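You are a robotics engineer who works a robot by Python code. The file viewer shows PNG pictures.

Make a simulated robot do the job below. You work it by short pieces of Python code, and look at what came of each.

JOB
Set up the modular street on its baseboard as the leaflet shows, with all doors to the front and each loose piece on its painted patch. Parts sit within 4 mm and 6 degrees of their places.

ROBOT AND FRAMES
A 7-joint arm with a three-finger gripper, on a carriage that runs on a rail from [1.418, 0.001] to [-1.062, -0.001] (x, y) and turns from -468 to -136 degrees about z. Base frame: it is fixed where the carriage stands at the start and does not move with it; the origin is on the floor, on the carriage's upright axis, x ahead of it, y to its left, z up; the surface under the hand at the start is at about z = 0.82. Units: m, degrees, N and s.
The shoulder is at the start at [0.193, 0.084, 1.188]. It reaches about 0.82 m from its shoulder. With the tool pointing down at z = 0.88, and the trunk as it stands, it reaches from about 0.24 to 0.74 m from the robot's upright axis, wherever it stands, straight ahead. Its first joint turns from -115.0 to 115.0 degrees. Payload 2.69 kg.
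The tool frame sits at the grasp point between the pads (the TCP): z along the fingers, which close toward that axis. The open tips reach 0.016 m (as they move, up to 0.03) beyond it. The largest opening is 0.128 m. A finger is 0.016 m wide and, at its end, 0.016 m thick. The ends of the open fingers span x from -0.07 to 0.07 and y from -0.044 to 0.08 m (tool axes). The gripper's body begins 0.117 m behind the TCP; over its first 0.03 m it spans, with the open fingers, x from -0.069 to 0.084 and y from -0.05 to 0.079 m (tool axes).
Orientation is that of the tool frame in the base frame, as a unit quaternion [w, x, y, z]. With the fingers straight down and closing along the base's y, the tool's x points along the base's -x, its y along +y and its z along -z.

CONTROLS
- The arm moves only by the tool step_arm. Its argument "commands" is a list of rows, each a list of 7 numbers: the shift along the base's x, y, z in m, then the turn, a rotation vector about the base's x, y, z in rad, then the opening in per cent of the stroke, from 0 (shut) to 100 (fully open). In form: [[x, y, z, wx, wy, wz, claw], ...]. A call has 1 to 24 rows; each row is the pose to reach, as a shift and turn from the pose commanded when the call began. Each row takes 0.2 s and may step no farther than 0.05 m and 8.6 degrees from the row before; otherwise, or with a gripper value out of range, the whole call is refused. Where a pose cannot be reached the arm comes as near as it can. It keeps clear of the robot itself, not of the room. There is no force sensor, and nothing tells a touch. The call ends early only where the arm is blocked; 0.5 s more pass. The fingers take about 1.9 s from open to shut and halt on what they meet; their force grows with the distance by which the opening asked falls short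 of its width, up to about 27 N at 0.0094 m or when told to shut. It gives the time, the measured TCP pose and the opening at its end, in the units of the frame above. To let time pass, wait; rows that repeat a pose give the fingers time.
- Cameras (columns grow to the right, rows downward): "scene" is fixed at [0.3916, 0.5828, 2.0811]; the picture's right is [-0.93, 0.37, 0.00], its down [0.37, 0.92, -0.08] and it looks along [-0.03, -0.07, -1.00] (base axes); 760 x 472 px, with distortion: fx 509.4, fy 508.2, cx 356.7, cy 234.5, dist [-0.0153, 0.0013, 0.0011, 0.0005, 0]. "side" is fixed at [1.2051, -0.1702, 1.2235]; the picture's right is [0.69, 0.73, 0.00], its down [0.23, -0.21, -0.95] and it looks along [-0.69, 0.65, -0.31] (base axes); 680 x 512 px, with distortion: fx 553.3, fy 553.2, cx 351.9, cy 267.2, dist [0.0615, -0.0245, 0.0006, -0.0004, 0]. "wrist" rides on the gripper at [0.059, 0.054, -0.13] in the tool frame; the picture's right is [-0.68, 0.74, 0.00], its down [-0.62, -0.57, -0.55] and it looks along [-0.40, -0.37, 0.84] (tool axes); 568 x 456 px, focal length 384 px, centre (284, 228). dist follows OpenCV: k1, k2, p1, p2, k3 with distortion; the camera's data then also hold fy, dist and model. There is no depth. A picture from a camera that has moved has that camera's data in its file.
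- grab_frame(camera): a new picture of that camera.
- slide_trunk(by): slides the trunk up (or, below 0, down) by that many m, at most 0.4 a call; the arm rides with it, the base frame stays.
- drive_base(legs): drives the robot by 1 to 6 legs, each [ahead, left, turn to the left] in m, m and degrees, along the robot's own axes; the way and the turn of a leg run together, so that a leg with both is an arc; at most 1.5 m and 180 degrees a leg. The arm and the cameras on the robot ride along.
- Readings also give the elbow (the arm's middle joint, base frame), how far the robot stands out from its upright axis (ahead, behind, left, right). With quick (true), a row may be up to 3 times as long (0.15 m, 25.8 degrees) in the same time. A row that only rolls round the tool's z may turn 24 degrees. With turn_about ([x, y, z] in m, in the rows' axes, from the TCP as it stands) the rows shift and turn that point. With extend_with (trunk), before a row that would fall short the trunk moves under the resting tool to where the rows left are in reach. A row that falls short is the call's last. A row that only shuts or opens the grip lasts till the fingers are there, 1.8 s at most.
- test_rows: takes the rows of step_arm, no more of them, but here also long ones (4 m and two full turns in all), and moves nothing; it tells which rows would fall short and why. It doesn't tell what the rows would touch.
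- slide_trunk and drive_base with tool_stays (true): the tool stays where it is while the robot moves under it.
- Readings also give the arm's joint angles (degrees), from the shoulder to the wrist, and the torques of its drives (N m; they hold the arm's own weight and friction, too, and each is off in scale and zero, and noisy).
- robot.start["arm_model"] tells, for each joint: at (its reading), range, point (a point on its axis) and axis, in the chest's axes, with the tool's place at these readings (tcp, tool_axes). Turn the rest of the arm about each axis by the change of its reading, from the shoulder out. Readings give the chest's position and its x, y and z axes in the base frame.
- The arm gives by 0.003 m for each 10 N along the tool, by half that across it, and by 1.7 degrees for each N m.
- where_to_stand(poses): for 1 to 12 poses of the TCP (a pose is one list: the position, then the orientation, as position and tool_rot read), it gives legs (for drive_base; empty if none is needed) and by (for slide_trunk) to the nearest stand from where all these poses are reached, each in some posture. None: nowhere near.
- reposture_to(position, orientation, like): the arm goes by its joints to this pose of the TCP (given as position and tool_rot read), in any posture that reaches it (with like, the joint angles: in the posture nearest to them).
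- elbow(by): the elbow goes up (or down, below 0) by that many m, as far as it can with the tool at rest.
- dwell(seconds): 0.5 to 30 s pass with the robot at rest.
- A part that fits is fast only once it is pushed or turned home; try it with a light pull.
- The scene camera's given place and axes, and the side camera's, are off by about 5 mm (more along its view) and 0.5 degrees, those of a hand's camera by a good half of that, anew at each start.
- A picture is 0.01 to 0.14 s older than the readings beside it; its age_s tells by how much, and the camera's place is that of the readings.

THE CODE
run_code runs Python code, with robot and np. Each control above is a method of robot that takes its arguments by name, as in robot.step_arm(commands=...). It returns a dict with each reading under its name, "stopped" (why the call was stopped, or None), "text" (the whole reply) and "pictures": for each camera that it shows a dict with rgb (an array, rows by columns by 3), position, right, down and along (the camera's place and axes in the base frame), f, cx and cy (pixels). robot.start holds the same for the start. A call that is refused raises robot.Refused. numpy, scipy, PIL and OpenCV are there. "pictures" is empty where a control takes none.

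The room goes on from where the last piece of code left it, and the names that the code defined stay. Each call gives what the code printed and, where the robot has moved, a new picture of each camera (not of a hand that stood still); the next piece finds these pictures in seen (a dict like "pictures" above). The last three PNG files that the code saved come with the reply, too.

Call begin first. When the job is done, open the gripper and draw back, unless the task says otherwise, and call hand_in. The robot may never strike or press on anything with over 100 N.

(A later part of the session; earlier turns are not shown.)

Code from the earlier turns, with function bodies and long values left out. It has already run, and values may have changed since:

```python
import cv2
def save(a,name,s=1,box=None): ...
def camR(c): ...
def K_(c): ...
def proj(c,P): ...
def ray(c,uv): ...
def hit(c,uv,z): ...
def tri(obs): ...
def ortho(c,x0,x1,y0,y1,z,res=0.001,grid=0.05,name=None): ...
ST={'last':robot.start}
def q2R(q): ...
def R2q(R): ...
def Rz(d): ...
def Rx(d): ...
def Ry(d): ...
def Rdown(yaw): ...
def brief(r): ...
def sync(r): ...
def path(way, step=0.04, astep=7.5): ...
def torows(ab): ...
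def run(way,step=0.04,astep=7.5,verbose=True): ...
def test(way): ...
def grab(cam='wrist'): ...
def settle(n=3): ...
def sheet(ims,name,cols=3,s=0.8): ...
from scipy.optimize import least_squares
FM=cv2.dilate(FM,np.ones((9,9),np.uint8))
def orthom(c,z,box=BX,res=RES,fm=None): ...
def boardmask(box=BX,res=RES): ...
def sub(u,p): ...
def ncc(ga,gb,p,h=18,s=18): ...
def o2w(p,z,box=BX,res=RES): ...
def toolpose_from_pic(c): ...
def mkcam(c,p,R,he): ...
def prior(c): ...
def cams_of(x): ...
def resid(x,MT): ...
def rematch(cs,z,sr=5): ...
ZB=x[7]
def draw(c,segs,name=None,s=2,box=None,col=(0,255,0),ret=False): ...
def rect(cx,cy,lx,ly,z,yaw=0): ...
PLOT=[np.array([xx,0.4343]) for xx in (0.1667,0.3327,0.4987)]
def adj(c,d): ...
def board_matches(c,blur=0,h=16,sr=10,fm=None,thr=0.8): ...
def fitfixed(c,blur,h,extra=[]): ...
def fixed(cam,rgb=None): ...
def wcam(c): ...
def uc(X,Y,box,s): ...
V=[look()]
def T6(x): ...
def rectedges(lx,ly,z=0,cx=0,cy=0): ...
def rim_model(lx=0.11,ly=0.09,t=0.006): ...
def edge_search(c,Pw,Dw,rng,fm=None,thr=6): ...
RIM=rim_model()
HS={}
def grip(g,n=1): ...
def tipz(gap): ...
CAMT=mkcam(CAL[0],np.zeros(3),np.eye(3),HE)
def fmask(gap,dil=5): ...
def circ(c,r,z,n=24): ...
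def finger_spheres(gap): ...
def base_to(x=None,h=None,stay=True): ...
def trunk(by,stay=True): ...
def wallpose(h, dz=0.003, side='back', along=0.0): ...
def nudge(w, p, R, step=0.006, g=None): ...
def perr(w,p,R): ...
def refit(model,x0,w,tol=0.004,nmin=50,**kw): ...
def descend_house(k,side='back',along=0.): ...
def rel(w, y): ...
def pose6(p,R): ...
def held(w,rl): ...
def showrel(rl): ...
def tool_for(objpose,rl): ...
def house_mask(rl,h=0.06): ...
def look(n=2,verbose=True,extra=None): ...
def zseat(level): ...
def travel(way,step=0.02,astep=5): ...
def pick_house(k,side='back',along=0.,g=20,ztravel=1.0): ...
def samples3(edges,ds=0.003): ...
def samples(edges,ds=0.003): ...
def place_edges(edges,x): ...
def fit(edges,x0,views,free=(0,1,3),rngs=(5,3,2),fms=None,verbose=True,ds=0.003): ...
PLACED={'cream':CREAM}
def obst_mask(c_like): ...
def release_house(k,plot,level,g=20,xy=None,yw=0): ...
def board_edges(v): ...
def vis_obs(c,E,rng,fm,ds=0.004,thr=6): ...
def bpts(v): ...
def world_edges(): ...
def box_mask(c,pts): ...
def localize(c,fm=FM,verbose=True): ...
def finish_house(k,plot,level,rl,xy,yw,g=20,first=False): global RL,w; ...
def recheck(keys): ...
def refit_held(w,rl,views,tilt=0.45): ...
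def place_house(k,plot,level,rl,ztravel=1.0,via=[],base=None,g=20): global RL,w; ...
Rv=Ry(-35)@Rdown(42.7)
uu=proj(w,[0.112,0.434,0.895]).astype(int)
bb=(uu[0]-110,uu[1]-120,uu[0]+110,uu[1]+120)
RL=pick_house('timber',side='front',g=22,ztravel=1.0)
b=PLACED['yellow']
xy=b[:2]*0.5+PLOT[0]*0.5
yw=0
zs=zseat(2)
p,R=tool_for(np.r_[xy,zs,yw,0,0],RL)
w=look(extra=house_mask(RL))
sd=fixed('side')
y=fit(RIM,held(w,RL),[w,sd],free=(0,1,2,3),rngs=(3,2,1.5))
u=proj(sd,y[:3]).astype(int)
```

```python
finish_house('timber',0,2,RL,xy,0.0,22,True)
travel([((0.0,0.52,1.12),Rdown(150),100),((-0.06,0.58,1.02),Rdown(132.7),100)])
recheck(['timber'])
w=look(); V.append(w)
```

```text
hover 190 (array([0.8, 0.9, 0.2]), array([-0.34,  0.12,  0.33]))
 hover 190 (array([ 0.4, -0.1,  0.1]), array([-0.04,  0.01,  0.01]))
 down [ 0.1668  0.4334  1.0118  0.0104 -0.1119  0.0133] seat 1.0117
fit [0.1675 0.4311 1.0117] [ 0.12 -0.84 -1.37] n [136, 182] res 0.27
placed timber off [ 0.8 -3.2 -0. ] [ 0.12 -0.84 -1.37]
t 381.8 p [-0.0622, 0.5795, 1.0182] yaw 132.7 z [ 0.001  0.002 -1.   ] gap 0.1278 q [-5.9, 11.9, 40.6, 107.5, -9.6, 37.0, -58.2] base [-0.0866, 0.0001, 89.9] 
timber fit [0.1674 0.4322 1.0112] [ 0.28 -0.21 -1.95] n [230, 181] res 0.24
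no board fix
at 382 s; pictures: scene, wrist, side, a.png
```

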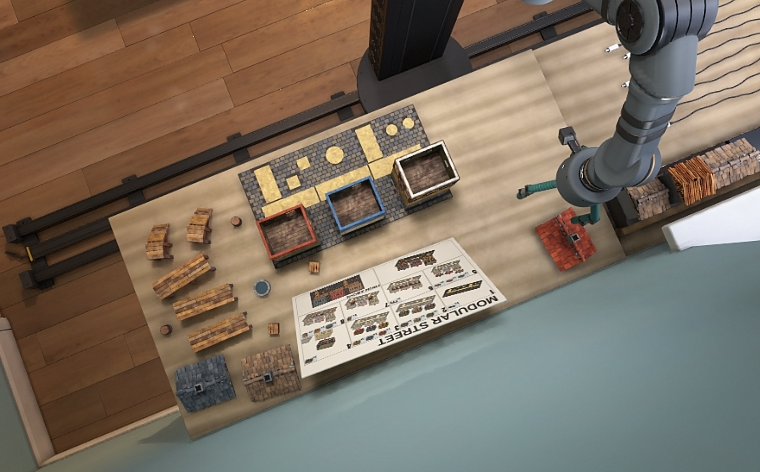

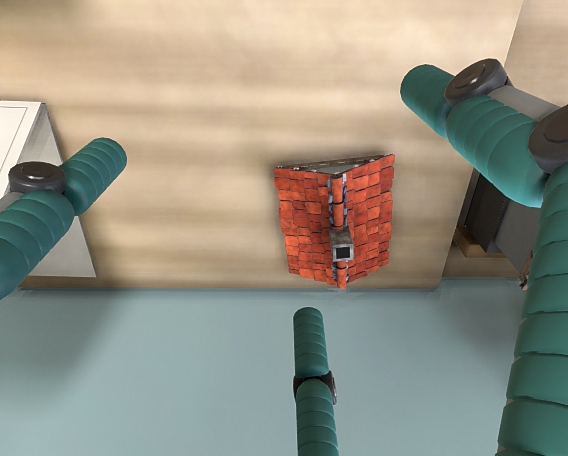

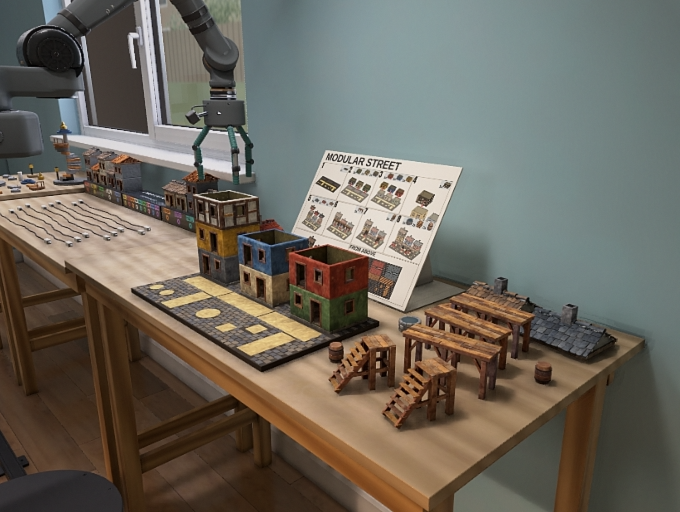

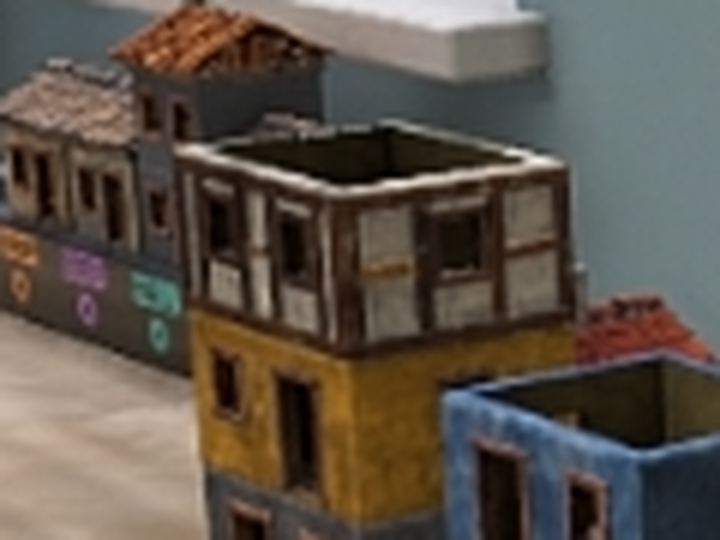

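```python
travel([((-0.03,0.46,1.06),Rdown(80),100),((-0.03,0.44,1.04),Rv,100)])
w1=look(); y=fit(RIM,PLACED['timber'][:4],[w1],free=(0,1,3))
uu=proj(w1,[0.112,0.434,0.93]).astype(int); bb=(uu[0]-110,uu[1]-130,uu[0]+110,uu[1]+130)
vl=[np.array([[0.1117,0.4343+s_*0.045,z_] for z_ in (ZB,1.012)]) for s_ in (-1,1)]
save(np.rot90(draw(w1,vl,None,4,bb),2),'a.png')
travel([((-0.02,0.44,1.14),Rdown(42.7),100),((0.13,0.434,1.13),Rdown(42.7),100)])
w2=look(); y=fit(RIM,PLACED['timber'][:4],[w2],free=(0,1,3)); y=fit(RIM,PLACED['timber'][:4],[w1,w2],free=range(6))
for k in ('blue','red'): fit(RIM,PLACED[k][:4],[w2],free=(0,1,3))
```

```text
t 387.6 p [-0.0298, 0.439, 1.0382] yaw 36.7 z [ 0.573 -0.001 -0.82 ] gap 0.1278 q [-70.3, 77.6, 41.5, 118.3, -80.3, 43.4, 91.8] base [-0.0866, 0.0001, 89.9] 
fix n 267 500 res 0.25 d(prior) [ 0.2 -0.2 -0.9] [-0.06 -0.   -0.06] d(cmd) [-0.1 -0.5 -1.7]
fit [0.1731 0.4322 1.0098] [0.12 0.   0.  ] n [219] res 0.23
t 391.5 p [0.1299, 0.434, 1.1287] yaw 42.8 z [-0.002 -0.001 -1.   ] gap 0.1278 q [-10.7, 58.8, 20.5, 112.0, -14.7, 55.6, -15.8] base [-0.0866, 0.0001, 89.9] 
fix n 458 634 res 0.25 d(prior) [-0.8  0.1 -1.5] [ 0.07 -0.16  0.17] d(cmd) [-1.  -0.8 -2.3]
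fit [0.1674 0.4322 1.0098] [0.19 0.   0.  ] n [244] res 0.27
fit [0.1673 0.4322 1.0101] [ 0.23  0.27 -0.34] n [222, 244] res 0.27
fit [0.3332 0.4335 0.9529] [0.07 0.   0.  ] n [204] res 0.25
fit [0.4984 0.4338 0.9535] [-0.49  0.    0.  ] n [130] res 0.01
at 392 s; pictures: scene, wrist, side, a.png
```

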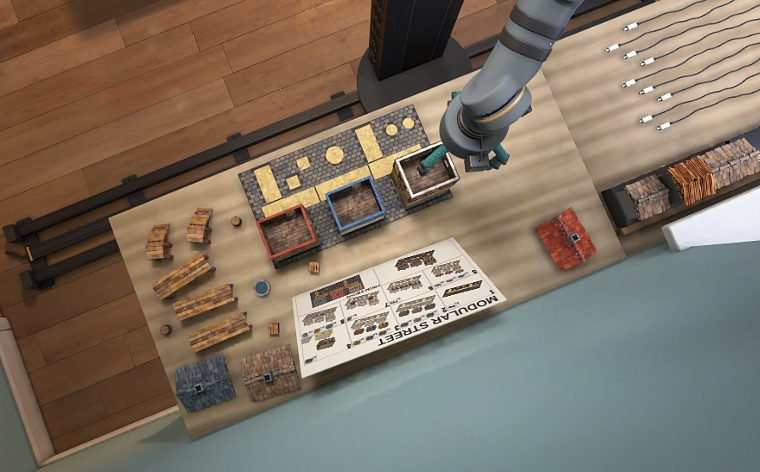

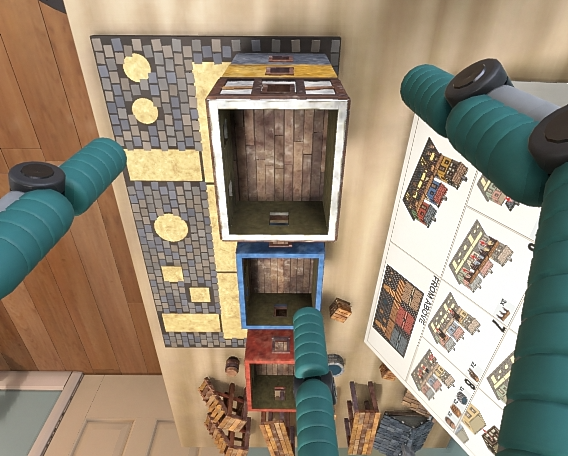

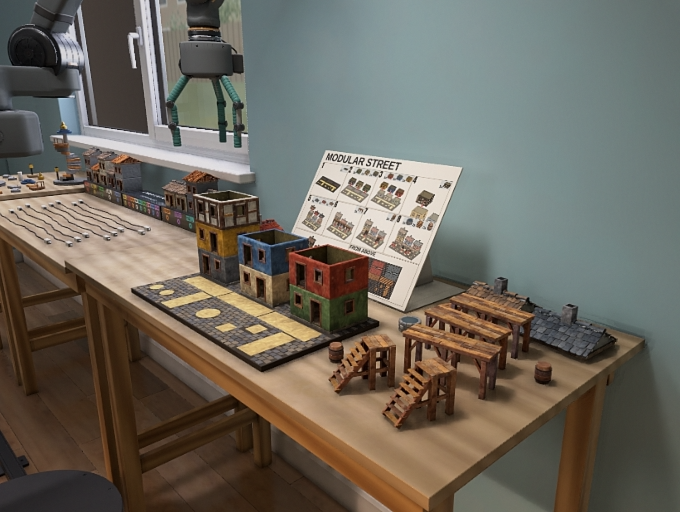

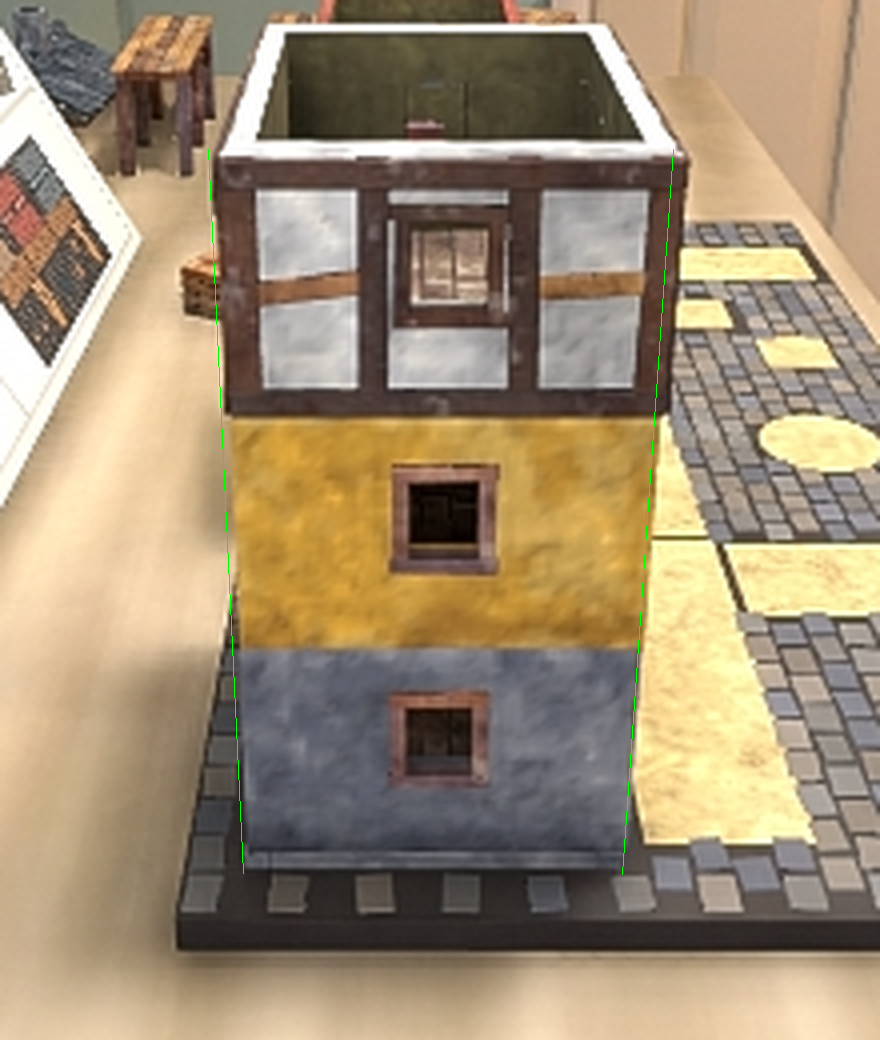

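```python
PLACED['timber']=np.r_[0.1673,0.4322,zseat(2),0.2,0,0]
PLACED['blue']=np.r_[0.3328,0.4335,zseat(1),0.0,0,0]; PLACED['red']=np.r_[0.4982,0.4337,zseat(1),-0.55,0,0]; PLACED['yellow']=np.r_[0.1664,0.4328,zseat(1),0,0,0]
HS['timber']=PLACED['timber'].copy()
p,R=wallpose(HS['timber'])
travel([(p+[0,0,0.11],R,22)]); run([(p+[0,0,0.07],R,22,0.01)],verbose=False)
w,y=descend_house('timber')
r=grip(0,3); print(r['finger_gap'])
w=look(); y=fit(RIM,y,[w],free=(0,1,3)); RL=rel(w,y)
d=np.r_[PLOT[0]+[0,0.0003]-y[:2],0.0007]; print('shift',d)
assert np.linalg.norm(d)<0.004
run([(ST['p']+d,None,None,0.001)],verbose=False)
w=look(); y=fit(RIM,held(w,RL),[w],free=(0,1,3))
run([(ST['p']+[0,0,-0.0007],None,None,0.001)],verbose=False)
grip(22,2)
run([(ST['p']+[0,0,0.035],None,None,0.006),(ST['p']+[0,0,0.085],None,None,0.012)],verbose=False)
travel([((0.13,0.434,1.13),Rdown(42.7),100)])
tmp=PLACED['timber']; PLACED['timber']=np.r_[PLOT[0],zseat(2),0,0,0]
w2=look(); y=fit(RIM,PLACED['timber'][:4],[w2,fixed('side')],free=(0,1,2,3))
```

```text
t 394.1 p [0.1665, 0.4688, 1.1244] yaw -0.1 z [-0.004  0.    -1.   ] gap 0.0275 q [-9.6, 57.2, 29.1, 98.0, -16.4, 62.1, 25.5] base [-0.0866, 0.0001, 89.9] 
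fix n 35 449 res 0.26 d(prior) [-0.3  0.4  0.3] [0.16 0.01 0.09] d(cmd) [-1.1 -1.2  0.4]
fit [0.1674 0.4324 1.0117] [0.25 0.   0.  ] n [130] res 0.25
fix n 11 410 res 0.25 d(prior) [-0.6 -0.2  0.8] [ 0.2  -0.04  0.09] d(cmd) [-1.1 -0.3 -1.1]
fit [0.1674 0.4324 1.0117] [0.29 0.   0.  ] n [136] res 0.24
err (array([-0. ,  1. , -1.5]), array([ 0.11, -0.27, -0.03]))
fix n 15 401 res 0.33 d(prior) [-0.  -1.2  0.3] [ 0.11 -0.09  0.07] d(cmd) [-1.7 -0.9 -0.1]
fit [0.1674 0.4324 1.0117] [0.3 0.  0. ] n [136] res 0.27
err (array([-0.6, -0.6,  1. ]), array([-0.35, -0.06, -0.03]))
fix n 0 370 res 0.26 d(prior) [-1.   0.2  0.6] [ 0.22 -0.09  0.09] d(cmd) [-1.  -0.3  0.3]
fit [0.1674 0.4324 1.0117] [0.25 0.   0.  ] n [130] res 0.26
err (array([0.7, 0.6, 0.4]), array([0.24, 0.17, 0.03]))
0.0125
fix n 11 401 res 0.28 d(prior) [-1.  -0.1 -0. ] [ 0.26 -0.05  0.11] d(cmd) [-1.1 -0.6 -0.4]
fit [0.1674 0.4325 1.0117] [0.22 0.   0.  ] n [118] res 0.28
shift [-0.00069245  0.00214145  0.0007    ]
fix n 11 368 res 0.26 d(prior) [-0.6  0.4 -1.1] [ 0.13 -0.08  0.02] d(cmd) [-0.4  0.  -0.7]
fit [0.1673 0.4353 1.0122] [ 0.14 -0.12 -0.  ] n [119] res 0.29
t 411.0 p [0.1291, 0.4331, 1.1295] yaw 42.8 z [ 0.004  0.006 -1.   ] gap 0.1281 q [-9.3, 56.9, 19.3, 113.8, -14.3, 54.4, -14.8] base [-0.0866, 0.0001, 89.9] 
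fix n 449 637 res 0.23 d(prior) [-0.5 -0.2 -0.3] [ 0.13 -0.09  0.01] d(cmd) [-2.1 -1.  -0.9]
fit [0.1677 0.4348 1.01  ] [0.05 0.   0.  ] n [246, 148] res 0.26
at 411 s; pictures: scene, wrist, side
```

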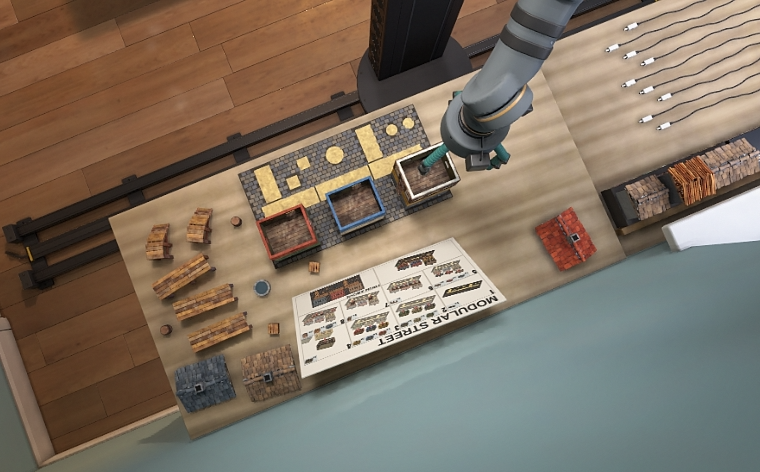

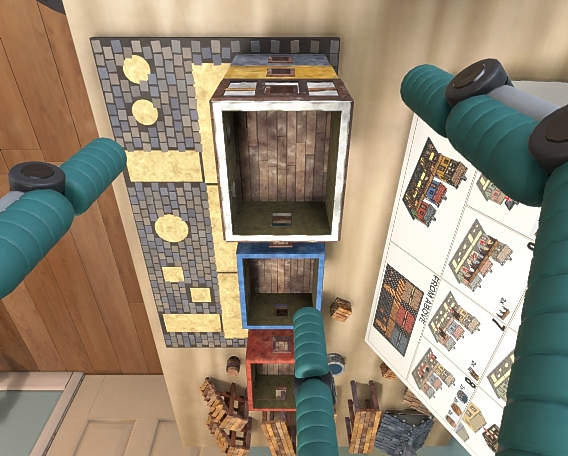

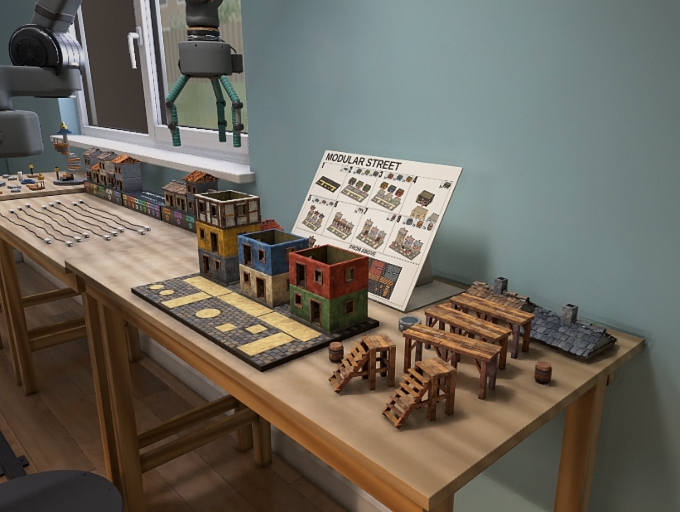

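```python
PLACED['timber']=np.r_[0.1675,0.4348,zseat(2),0.05,0,0]
travel([((0.0,0.52,1.12),Rdown(42.7))])
VR=[V[4],V[-1]]
for p,yaw in [((-0.10,0.66,1.0),42.7),((-0.10,0.66,0.96),88),((-0.10,0.66,0.96),132.7),((-0.08,0.67,0.96),178),((-0.06,0.68,0.96),215)]:
    travel([(p,Rdown(yaw),100)]); VR.append(look(verbose=False))
sheet(VR[1:],'a.png',3,0.85)
```

```text
t 413.5 p [-0.0011, 0.521, 1.1195] yaw 42.6 z [ 0.004  0.001 -1.   ] gap 0.1281 q [-22.7, 47.3, 24.5, 108.0, -15.0, 55.3, 8.3] base [-0.0866, 0.0001, 89.9] 
t 416.2 p [-0.0999, 0.6597, 0.9987] yaw 42.5 z [ 0.005 -0.002 -1.   ] gap 0.1281 q [-22.8, 28.4, 57.6, 74.3, -15.2, 56.1, 27.2] base [-0.0866, 0.0001, 89.9] 
t 419.0 p [-0.0997, 0.6594, 0.9605] yaw 87.9 z [ 0.004 -0.001 -1.   ] gap 0.1281 q [-18.6, 22.7, 61.8, 75.6, -13.4, 49.7, -14.9] base [-0.0866, 0.0001, 89.9] 
t 421.8 p [-0.1002, 0.659, 0.9599] yaw 132.6 z [-0.001 -0.002 -1.   ] gap 0.1281 q [-12.1, 14.4, 60.7, 78.1, -12.5, 48.0, -57.6] base [-0.0866, 0.0001, 89.9] 
t 424.7 p [-0.0807, 0.6699, 0.9594] yaw 177.9 z [ 0.002 -0.002 -1.   ] gap 0.1281 q [-3.8, 5.6, 61.9, 75.3, -13.3, 50.0, -102.7] base [-0.0866, 0.0001, 89.9] 
t 427.2 p [-0.0612, 0.6807, 0.9605] yaw -144.8 z [-0.002 -0.001 -1.   ] gap 0.1281 q [2.9, -0.9, 63.8, 70.5, -14.0, 53.4, -141.5] base [-0.0866, 0.0001, 89.9]
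at 428 s; pictures: scene, wrist, side, a.png
```

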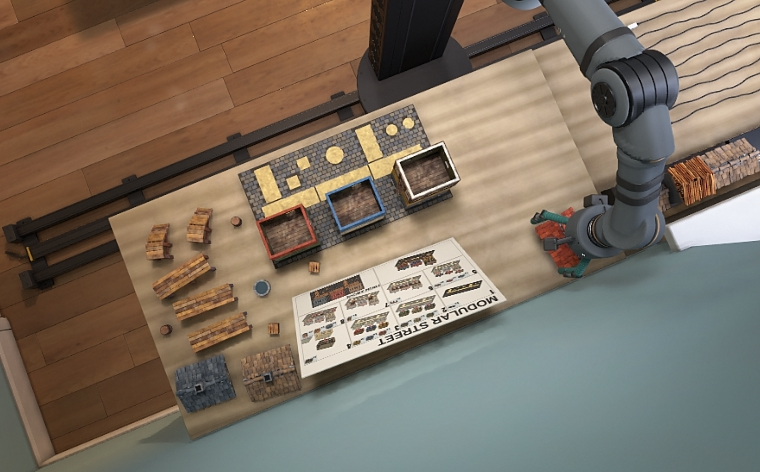

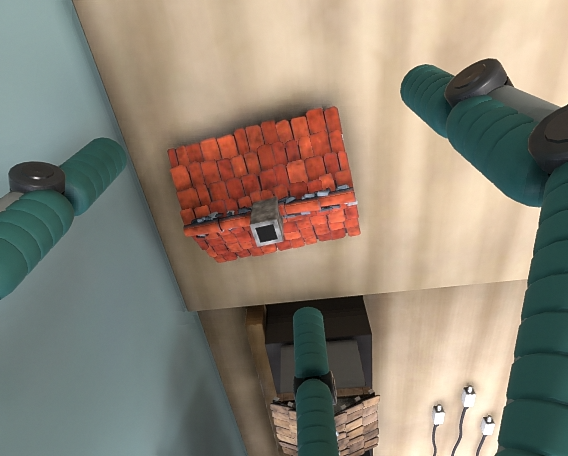

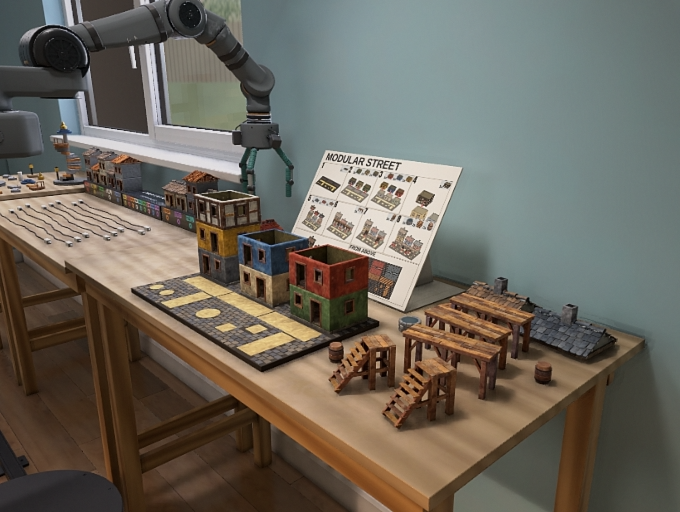

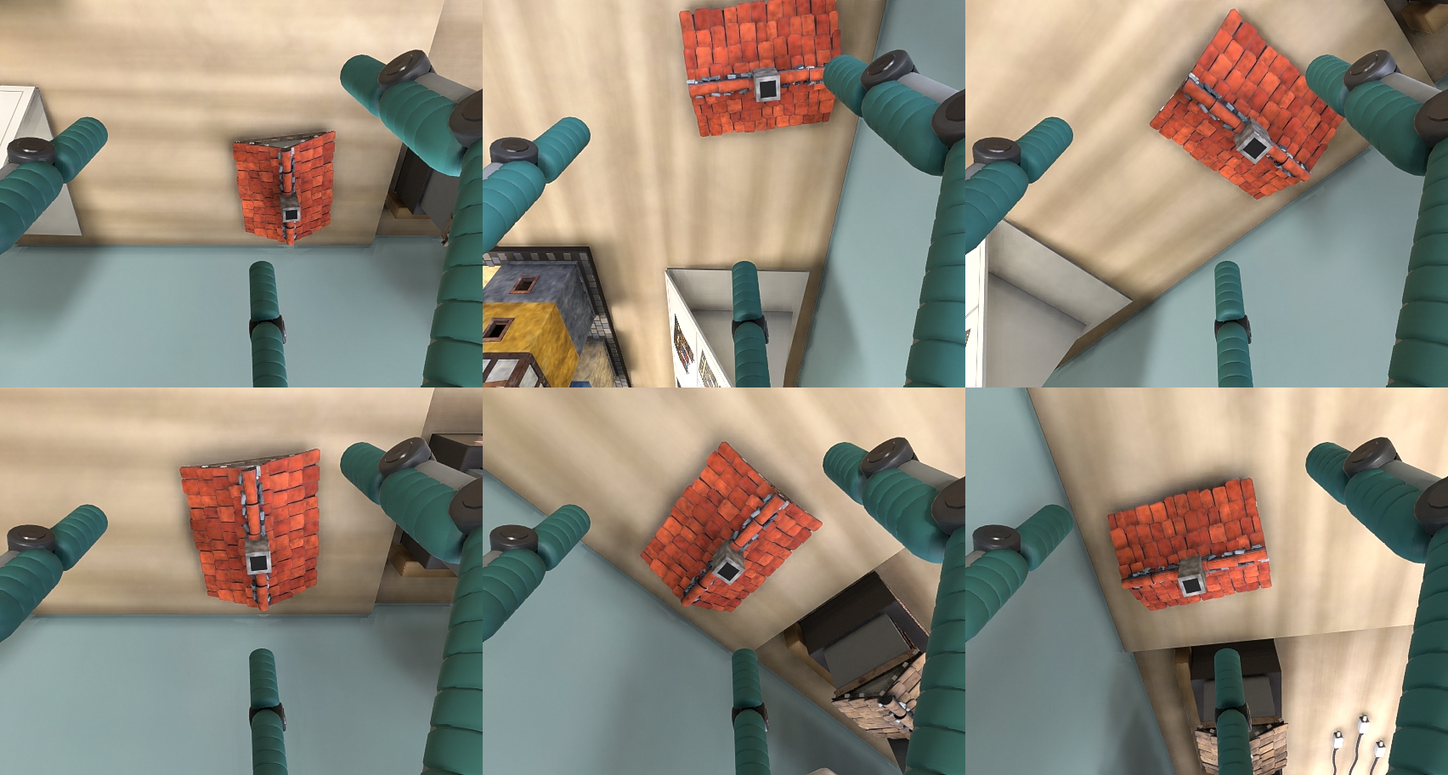

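```python
def sheetuv(X,Y,s=0.85,cols=3):
    X=(X+0.5)/s-0.5; Y=(Y+0.5)/s-0.5; i=int(X//568)+cols*int(Y//456); return i,(X%568,Y%456)
ob=[]
for X,Y in [(291,214),(767,89),(1253,147),(259,563),(728,570),(1191,586)]:
    i,uv=sheetuv(X,Y); ob.append((VR[1+i],uv))
pc,res=tri(ob); print(pc,res)
def pfit(model,par0,free,views,rngs=(4,2,1.5),ds=0.002,sc=None,thr=6,verbose=True):
    # model(par) -> world edges
    par=np.array(par0,float); free=list(free); sc=np.array([0.001]*len(par) if sc is None else sc)[free]
    for rng in rngs:
        E=model(par); ns=[max(2,int(np.linalg.norm(np.array(e[1])-e[0])/ds)) for e in E]
        def pts(pp): return np.concatenate([np.array(e[0])+(np.array(e[1])-np.array(e[0]))*((np.arange(n)+0.5)/n)[:,None] for e,n in zip(model(pp),ns)])
        Pw,Dw,Nw=samples3(E,ds); obs=[]
        for c in views:
            wr=c['rgb'].shape[0]==456
            ok,q,n=edge_search(c,Pw,Dw,rng if wr else max(1,rng*0.4),c.get('fm',FM) if wr else None,thr)
            ok&=((c['position']-Pw)*Nw).sum(1)>=0.004*np.linalg.norm(Nw,axis=1); obs.append((c,ok,q[ok],n[ok]))
        def f(v):
            pp=par.copy(); pp[free]+=v*sc; Pw=pts(pp)
            return np.concatenate([((proj(c,Pw[ok])-q)*n).sum(1) for c,ok,q,n in obs if ok.any()]+[v*0.02])
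        s=least_squares(f,np.zeros(len(free)),loss='cauchy',f_scale=0.5); par[free]+=s.x*sc
    if verbose: print('pfit',np.round(par,4),'n',[int(o[1].sum()) for o in obs],'res %.2f'%np.median(np.abs(s.fun)))
    return par
def wedges(E,x):
    p,R=T6(x); return [(R@np.array(e[0],float)+p,R@np.array(e[1],float)+p)+((R@np.array(e[2],float),) if len(e)>2 else ()) for e in E]
chim=lambda q: wedges(rectedges(q[4],q[4])+rectedges(q[5],q[5]),q[:4])
q=pfit(chim,[*pc,95,0.017,0.0105],range(6),VR[1:],sc=[.001,.001,.001,1,.001,.001])
RR=q.copy()
def roofwire(x,lx=0.116,ly=0.10,zr=-0.028,ze=-0.056):
    return place_edges(rectedges(lx,ly,ze)+[((-lx/2,0,zr),(lx/2,0,zr))]+[((s_*lx/2,0,zr),(s_*lx/2,t_*ly/2,ze)) for s_ in (-1,1) for t_ in (-1,1)],x)
ims=[]
for v in [VR[1],VR[2],VR[4],VR[6]]:
    uu=proj(v,q[:3]-[0,0,0.03]).astype(int); uu[1]=max(uu[1],90)
    ims.append(draw(v,[np.array(e) for e in chim(q)]+roofwire(q[:4]),None,3,(uu[0]-115,uu[1]-95,uu[0]+115,uu[1]+95)))
sheet(ims,'a.png',2,1)
```

```text
[-0.11585655  0.69559022  0.88581789] [array([-0.4,  0.2]), array([-0.5,  0.6]), array([ 3.2, -0.2]), array([-0.9,  0.4]), array([0.5, 0.7]), array([ 1.9, -1.6])]
pfit [-0.1163  0.6963  0.8855 96.1879  0.0179  0.0118] n [51, 52, 23, 35, 52, 52] res 0.25
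at 428 s; pictures: a.png
```

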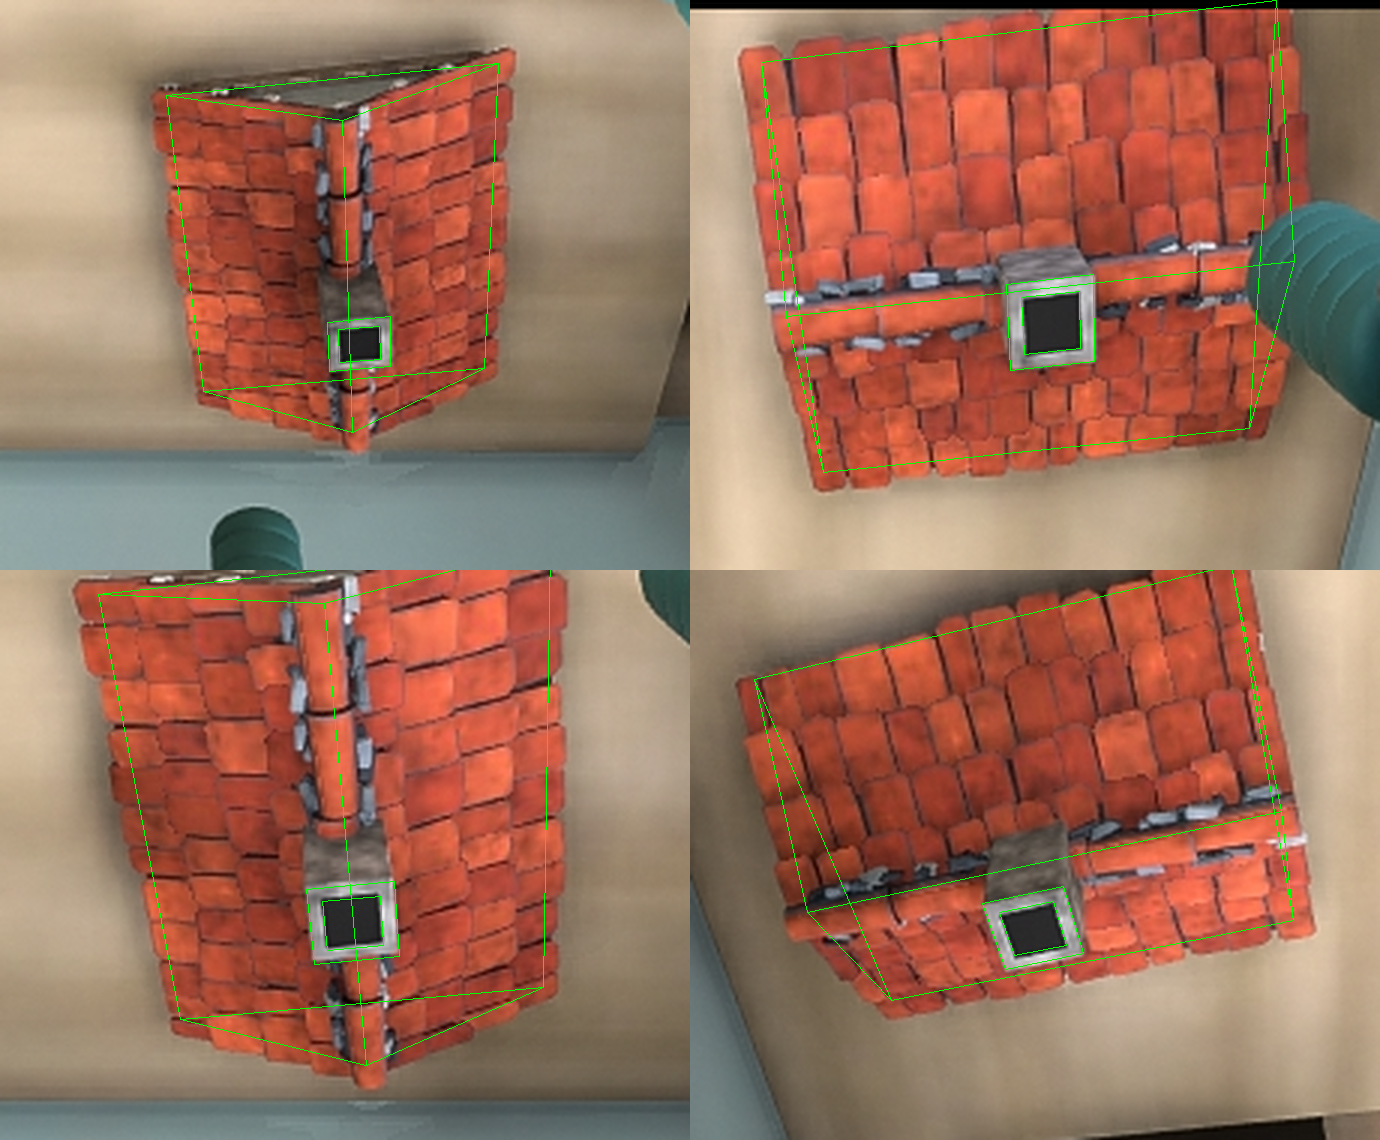

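```python
def gray(c):
    if 'g' not in c: c['g']=cv2.cvtColor(np.ascontiguousarray(c['rgb']),cv2.COLOR_RGB2GRAY).astype(np.float32)
    return c['g']
def patch(c,P0,t1,t2,h,res):
    a=np.arange(-h,h+1)*res; G=P0+a[None,:,None]*t1+a[:,None,None]*t2
    u=proj(c,G).astype(np.float32); im=cv2.remap(gray(c),u[...,0],u[...,1],cv2.INTER_LINEAR)
    fm=c.get('fm'); ok=np.ones(c['rgb'].shape[:2],np.uint8) if fm is None else (1-fm).astype(np.uint8)
    return im,cv2.remap(ok,u[...,0],u[...,1],cv2.INTER_NEAREST)
def track(wref,yref,surf,views,y0,free=range(6),h=9,res=0.0005,srs=(10,4),verbose=True,thr=0.75,tiltprior=None):
    # surf: list of (point,t1,t2) in the object's frame
    pr,Rr=T6(yref); T=[]
    for P0,t1,t2 in surf:
        im,mk=patch(wref,Rr@P0+pr,Rr@t1,Rr@t2,h,res)
        if mk.all() and im.std()>3: T.append((P0,t1,t2,im))
    x=np.r_[np.array(y0,float),np.zeros(6-len(y0))]; free=list(free); sc=np.array([.001,.001,.001,1,1,1])[free]
    for sr in srs:
        p,R=T6(x); obs=[]
        for c in views:
            A=[];B=[]
            for P0,t1,t2,tp in T:
                im,mk=patch(c,R@P0+p,R@t1,R@t2,h+sr,res)
                if not mk[sr:-sr,sr:-sr].all(): continue
                r=cv2.matchTemplate(im,tp,cv2.TM_CCOEFF_NORMED); j,i=np.unravel_index(r.argmax(),r.shape)
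                if r[j,i]<thr or min(i,j)==0 or max(i,j)==2*sr: continue
                dx=0.5*(r[j,i-1]-r[j,i+1])/(r[j,i-1]-2*r[j,i]+r[j,i+1]); dy=0.5*(r[j-1,i]-r[j+1,i])/(r[j-1,i]-2*r[j,i]+r[j+1,i])
                A.append(P0); B.append(proj(c,R@(P0+t1*(i-sr+dx)*res+t2*(j-sr+dy)*res)+p))
            if A: obs.append((c,np.array(A),np.array(B)))
        n=sum(len(o[1]) for o in obs)
        if n<6: raise RuntimeError('track: too few %d of %d'%(n,len(T)))
        def f(v):
            y=x.copy(); y[free]+=v*sc; p,R=T6(y)
            return np.concatenate([(proj(c,A@R.T+p)-B).ravel() for c,A,B in obs]+[v*0.02])
        s=least_squares(f,np.zeros(len(free)),loss='soft_l1',f_scale=0.4); s=least_squares(f,s.x,loss='cauchy',f_scale=0.4); x[free]+=s.x*sc
    if verbose: print('track',np.round(x[:3],4),np.round(x[3:],2),'n',n,'/',len(T),'res %.2f'%np.median(np.abs(s.fun)))
    return x
RS=[]
for sg in (-1,1):
    t2=np.array([0,sg,-0.6]); t2=t2/np.linalg.norm(t2)
    for xx in np.arange(-0.054,0.055,0.006):
        for yy in np.arange(0.008,0.05,0.006):
            if abs(xx)<0.016 and yy<0.016: continue
            RS.append((np.array([xx,sg*yy,-0.024-0.6*yy]),np.array([1.,0,0]),t2))
CH=rectedges(0.018,0.018)+rectedges(0.0118,0.0118)
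y=np.r_[RR[:4],0,0]
# check of the roof planes: how well do other views agree
for v in VR[2:]: track(VR[4],y,RS,[v],y,free=(0,1,3))
def roofpose(y,flip=0,dz=0.0115):
    return np.array(y[:3])+Rz(y[3]+flip)@[0,-0.0021,dz],Rdown(y[3]+flip)
p,R=roofpose(y)
travel([(p+[0,0,0.07],R,32)])
w=look(verbose=False); y1=fit(CH,y,[w],free=(0,1),ds=0.0015); y2=track(VR[3],y,RS,[w],y1,free=(0,1,3))
draw(w,place_edges(CH,y1),'a.png',2);
```

```text
track [-0.1163  0.697   0.8855] [96.13  0.    0.  ] n 201 / 246 res 0.35
track [-0.1149  0.6966  0.8855] [96.12  0.    0.  ] n 213 / 246 res 0.23
track [-0.1163  0.6963  0.8855] [96.18  0.    0.  ] n 246 / 246 res 0.01
track [-0.1173  0.697   0.8855] [96.15  0.    0.  ] n 222 / 246 res 0.19
track [-0.1179  0.6969  0.8855] [95.86  0.    0.  ] n 181 / 246 res 0.33
t 433.4 p [-0.115, 0.6958, 0.9668] yaw 96.0 z [-0.004 -0.002 -1.   ] gap 0.0407 q [-15.6, 17.1, 67.6, 59.4, -16.5, 62.2, -24.6] base [-0.0866, 0.0001, 89.9] 
fit [-0.1155  0.696   0.8855] [96.19  0.    0.  ] n [71] res 0.23
track [-0.1168  0.6966  0.8855] [96.04  0.    0.  ] n 174 / 238 res 0.25
at 434 s; pictures: scene, wrist, side, a.png
```

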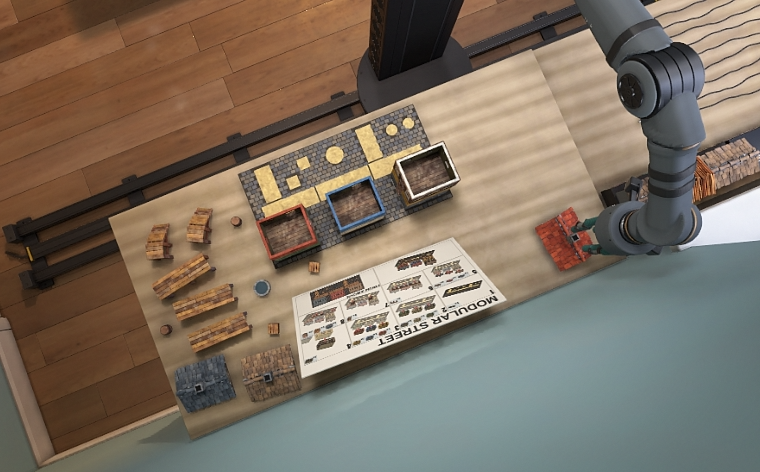

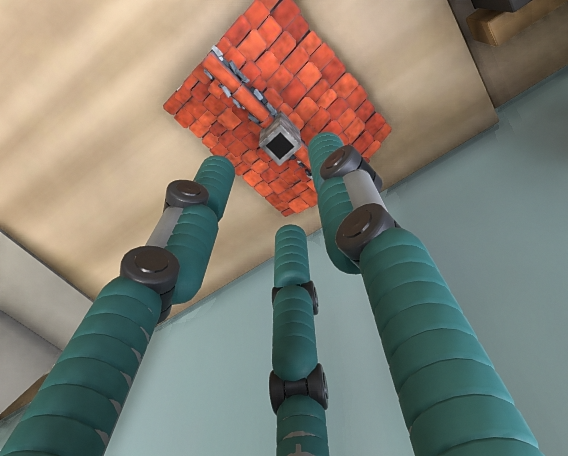

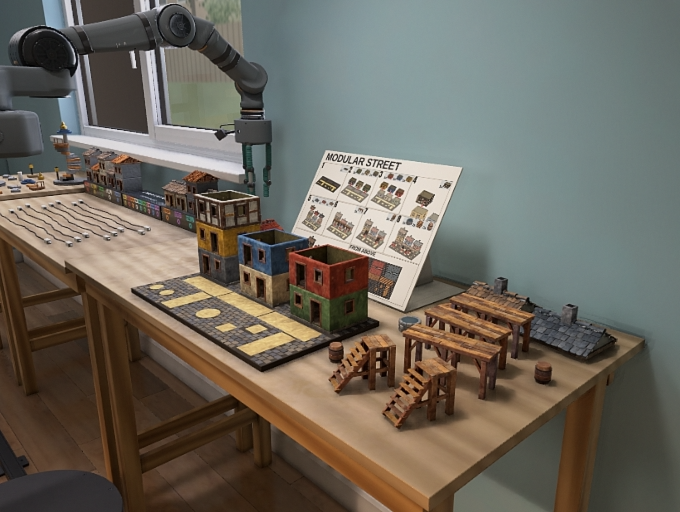

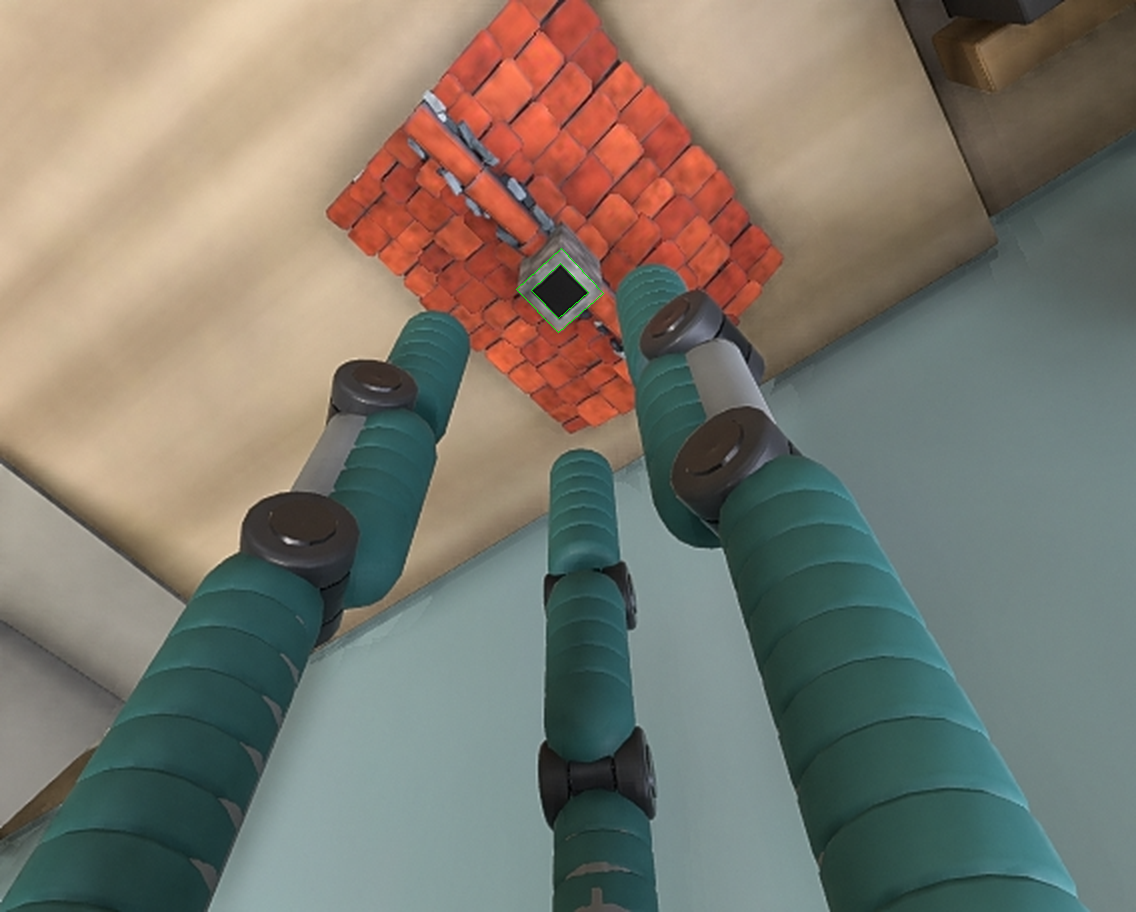

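```python
def pick_roof(y,w,flip=0,g=32):
    global RL,WREF,YREF
    for dz in (0.03,0.008,0.0):
        p,R=roofpose(y,flip); nudge(w,p+[0,0,dz],R,0.006)
        w=look(verbose=False); y=refit(CH,y,w,nmin=12,free=(0,1),rngs=(4,3,2)); p,R=roofpose(y,flip); print('err',perr(w,p+[0,0,dz],R))
    WREF,YREF=w,y
    r=grip(0,3); print('gap',r['finger_gap'])
    w=look(verbose=False); y1=track(WREF,YREF,RS,[w],YREF); RL=rel(w,y1); showrel(RL)
    run([(ST['p']+[0,0,0.015],None,None,0.003)],verbose=False)
    w=look(verbose=False); y1=track(WREF,YREF,RS,[w],held(w,RL)); RL=rel(w,y1); showrel(RL); print('gap',w['gap'])
    draw(w,place_edges(CH,y1)+roofwire(y1,0.122,0.108,-0.024,-0.056),'a.png',2)
    return w
w=pick_roof(y1,w)
```

```text
fit [-0.1157  0.6967  0.8855] [96.19  0.    0.  ] n [31] res 0.25
err (array([-0.7,  0.6,  0.6]), array([ 0.  , -0.16, -0.01]))
fit [-0.1158  0.6957  0.8855] [96.19  0.    0.  ] n [29] res 0.21
err (array([ 0.6,  0.3, -0.3]), array([-0.  , -0.06,  0.  ]))
fit [-0.1152  0.6953  0.8855] [96.19  0.    0.  ] n [29] res 0.26
err (array([0.6, 0.4, 0.3]), array([-0.03, -0.09,  0.01]))
gap 0.0233
track [-0.1156  0.6969  0.886 ] [105.45  -0.73   0.  ] n 79 / 121 res 0.13
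rel [-1.3  2.9 11.3] [ 9.26 -0.67 -0.06]
track [-0.1158  0.6974  0.8991] [105.52  -0.28   0.01] n 99 / 121 res 0.08
rel [-1.4  2.6 11.7] [ 9.32 -0.25 -0.04]
gap 0.0233
at 443 s; pictures: scene, wrist, side, a.png
```

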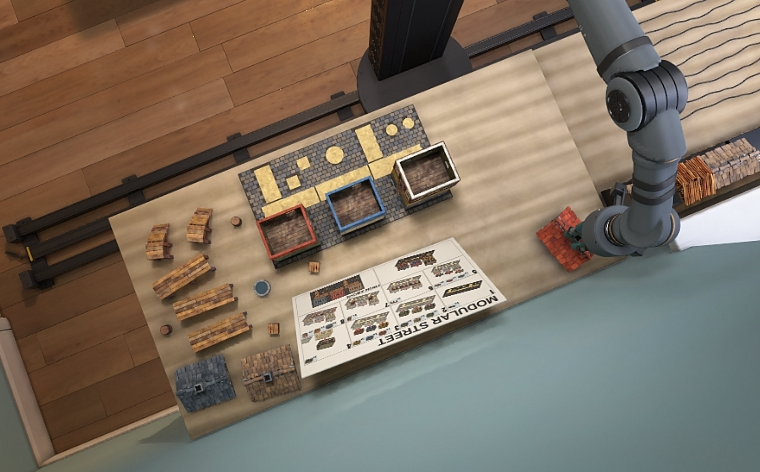

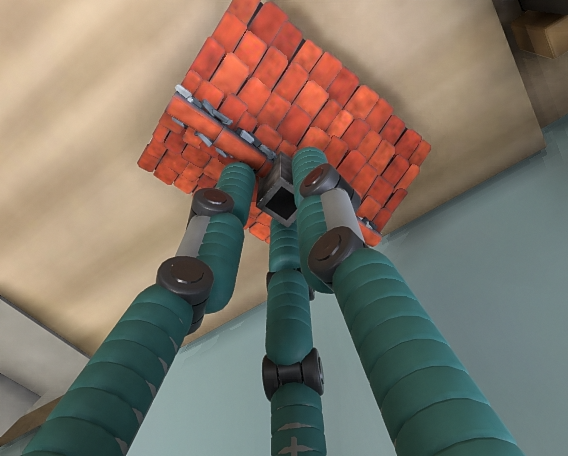

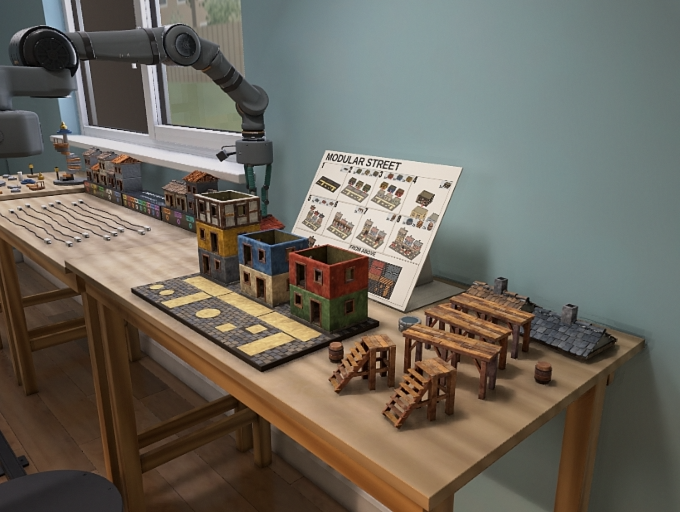

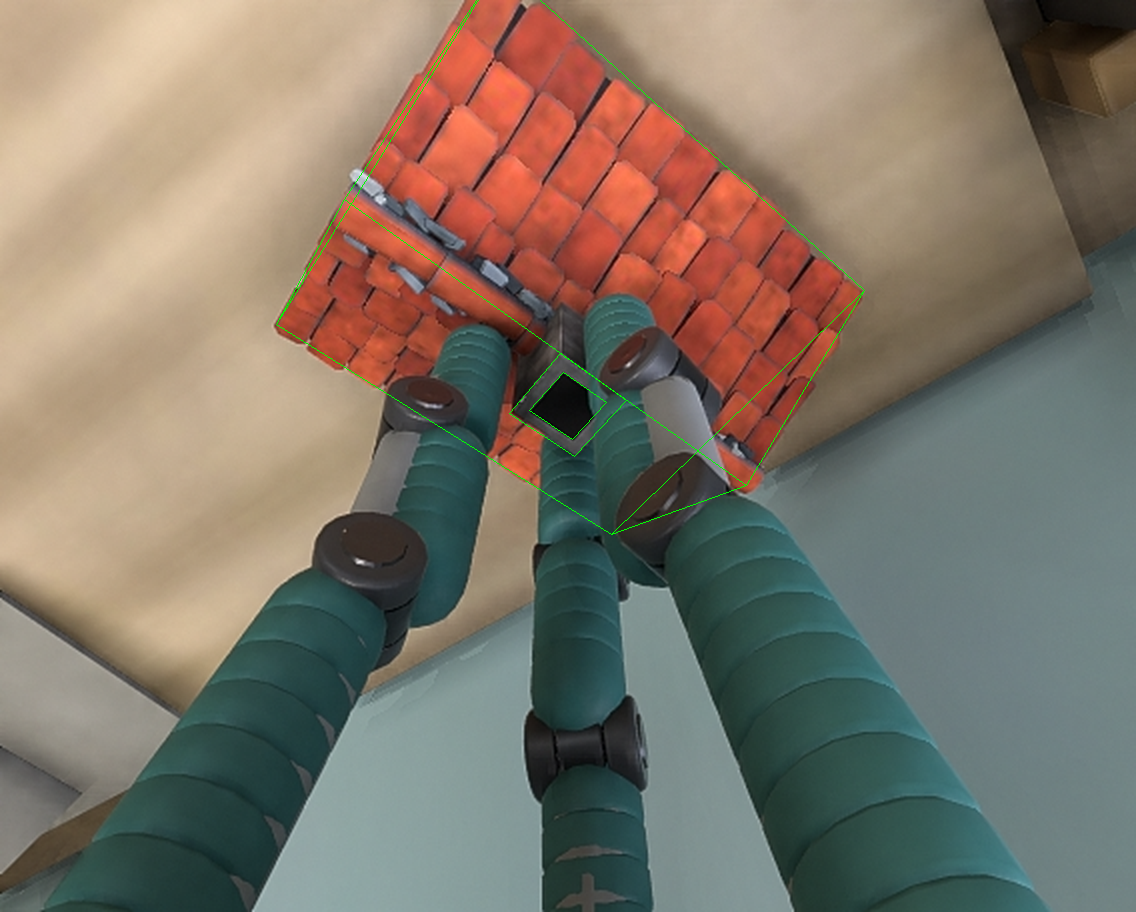

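```python
RH=0.0615
def roof_mask(rl):
    pts=np.r_[rect(0,0,0.126,0.112,-0.056),rect(0,0,0.126,0.012,-0.02)]@rl[1].T+rl[0]
    return box_mask(CAMT,pts)
def roof_hover(top,ztravel,via,flip=0):
    global RL,w,TG
    TG=np.r_[top[:2],top[2]+RH,top[3]+flip,0,0]
    p,R=tool_for(TG,RL)
    travel(list(via)+[(np.r_[p[:2],ztravel],R)])
    run([(p+[0,0,0.025],R,None,0.01)],verbose=False)
    w=look(extra=roof_mask(RL)); y=track(WREF,YREF,RS,[w],held(w,RL)); RL=rel(w,y); showrel(RL)
    for i in range(5):
        p,R=tool_for(TG+[0,0,0.009,0,0,0],RL)
        nudge(w,p if i==0 else w['tpe']+0.7*(p-w['tpe']),R,0.005)
        w=look(extra=roof_mask(RL),verbose=False); e=perr(w,p,R); print(' hover',w['loc'],e)
        if not w['loc']: raise RuntimeError('no fix')
        if np.abs(e[0][:2]).max()<0.7 and np.abs(e[1]).max()<0.4: break
    y=track(WREF,YREF,RS,[w],held(w,RL)); RL=rel(w,y)
    sd=fixed('side'); u=proj(sd,y[:3]).astype(int)
    draw(sd,roofwire(y,0.122,0.108,-0.024,-0.056)+place_edges(CH,y),'a.png',6,(u[0]-60,u[1]-15,u[0]+60,u[1]+75))
    draw(w,[np.array(e[:2]) for e in world_edges()],'b.png',1.6)
run([(ST['p']+[0,0.0,0.05],None,None,0.01)],verbose=False)
top=PLACED['blue'].copy(); top[:2]=0.5*top[:2]+0.5*PLOT[1]
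roof_hover(top,1.135,[((-0.08,0.58,1.05),Rdown(70)),((-0.02,0.48,1.135),Rdown(30)),((0.15,0.45,1.135),Rdown(0))])
```

```text
t 453.3 p [0.3311, 0.4304, 1.1325] yaw -9.3 z [-0.003  0.006 -1.   ] gap 0.0239 q [12.7, 47.9, 40.6, 74.6, -21.1, 76.4, 16.9] base [-0.0866, 0.0001, 89.9] 
fix n 101 204 res 0.22 d(prior) [-0.   0.2  0.6] [0.04 0.03 0.05] d(cmd) [-1.   0.4  0.3]
track [0.3316 0.4343 1.0404] [0.84 0.15 0.02] n 98 / 121 res 0.12
rel [-1.3  2.5 11.7] [ 9.95 -0.23 -0.08]
 hover 302 (array([ 0.6,  0. , -0. ]), array([ 0.08,  0.04, -0.11]))
track [0.3334 0.4339 1.0242] [-0.08  0.11  0.07] n 98 / 121 res 0.12
at 458 s; pictures: scene, wrist, side, a.png, b.png
```

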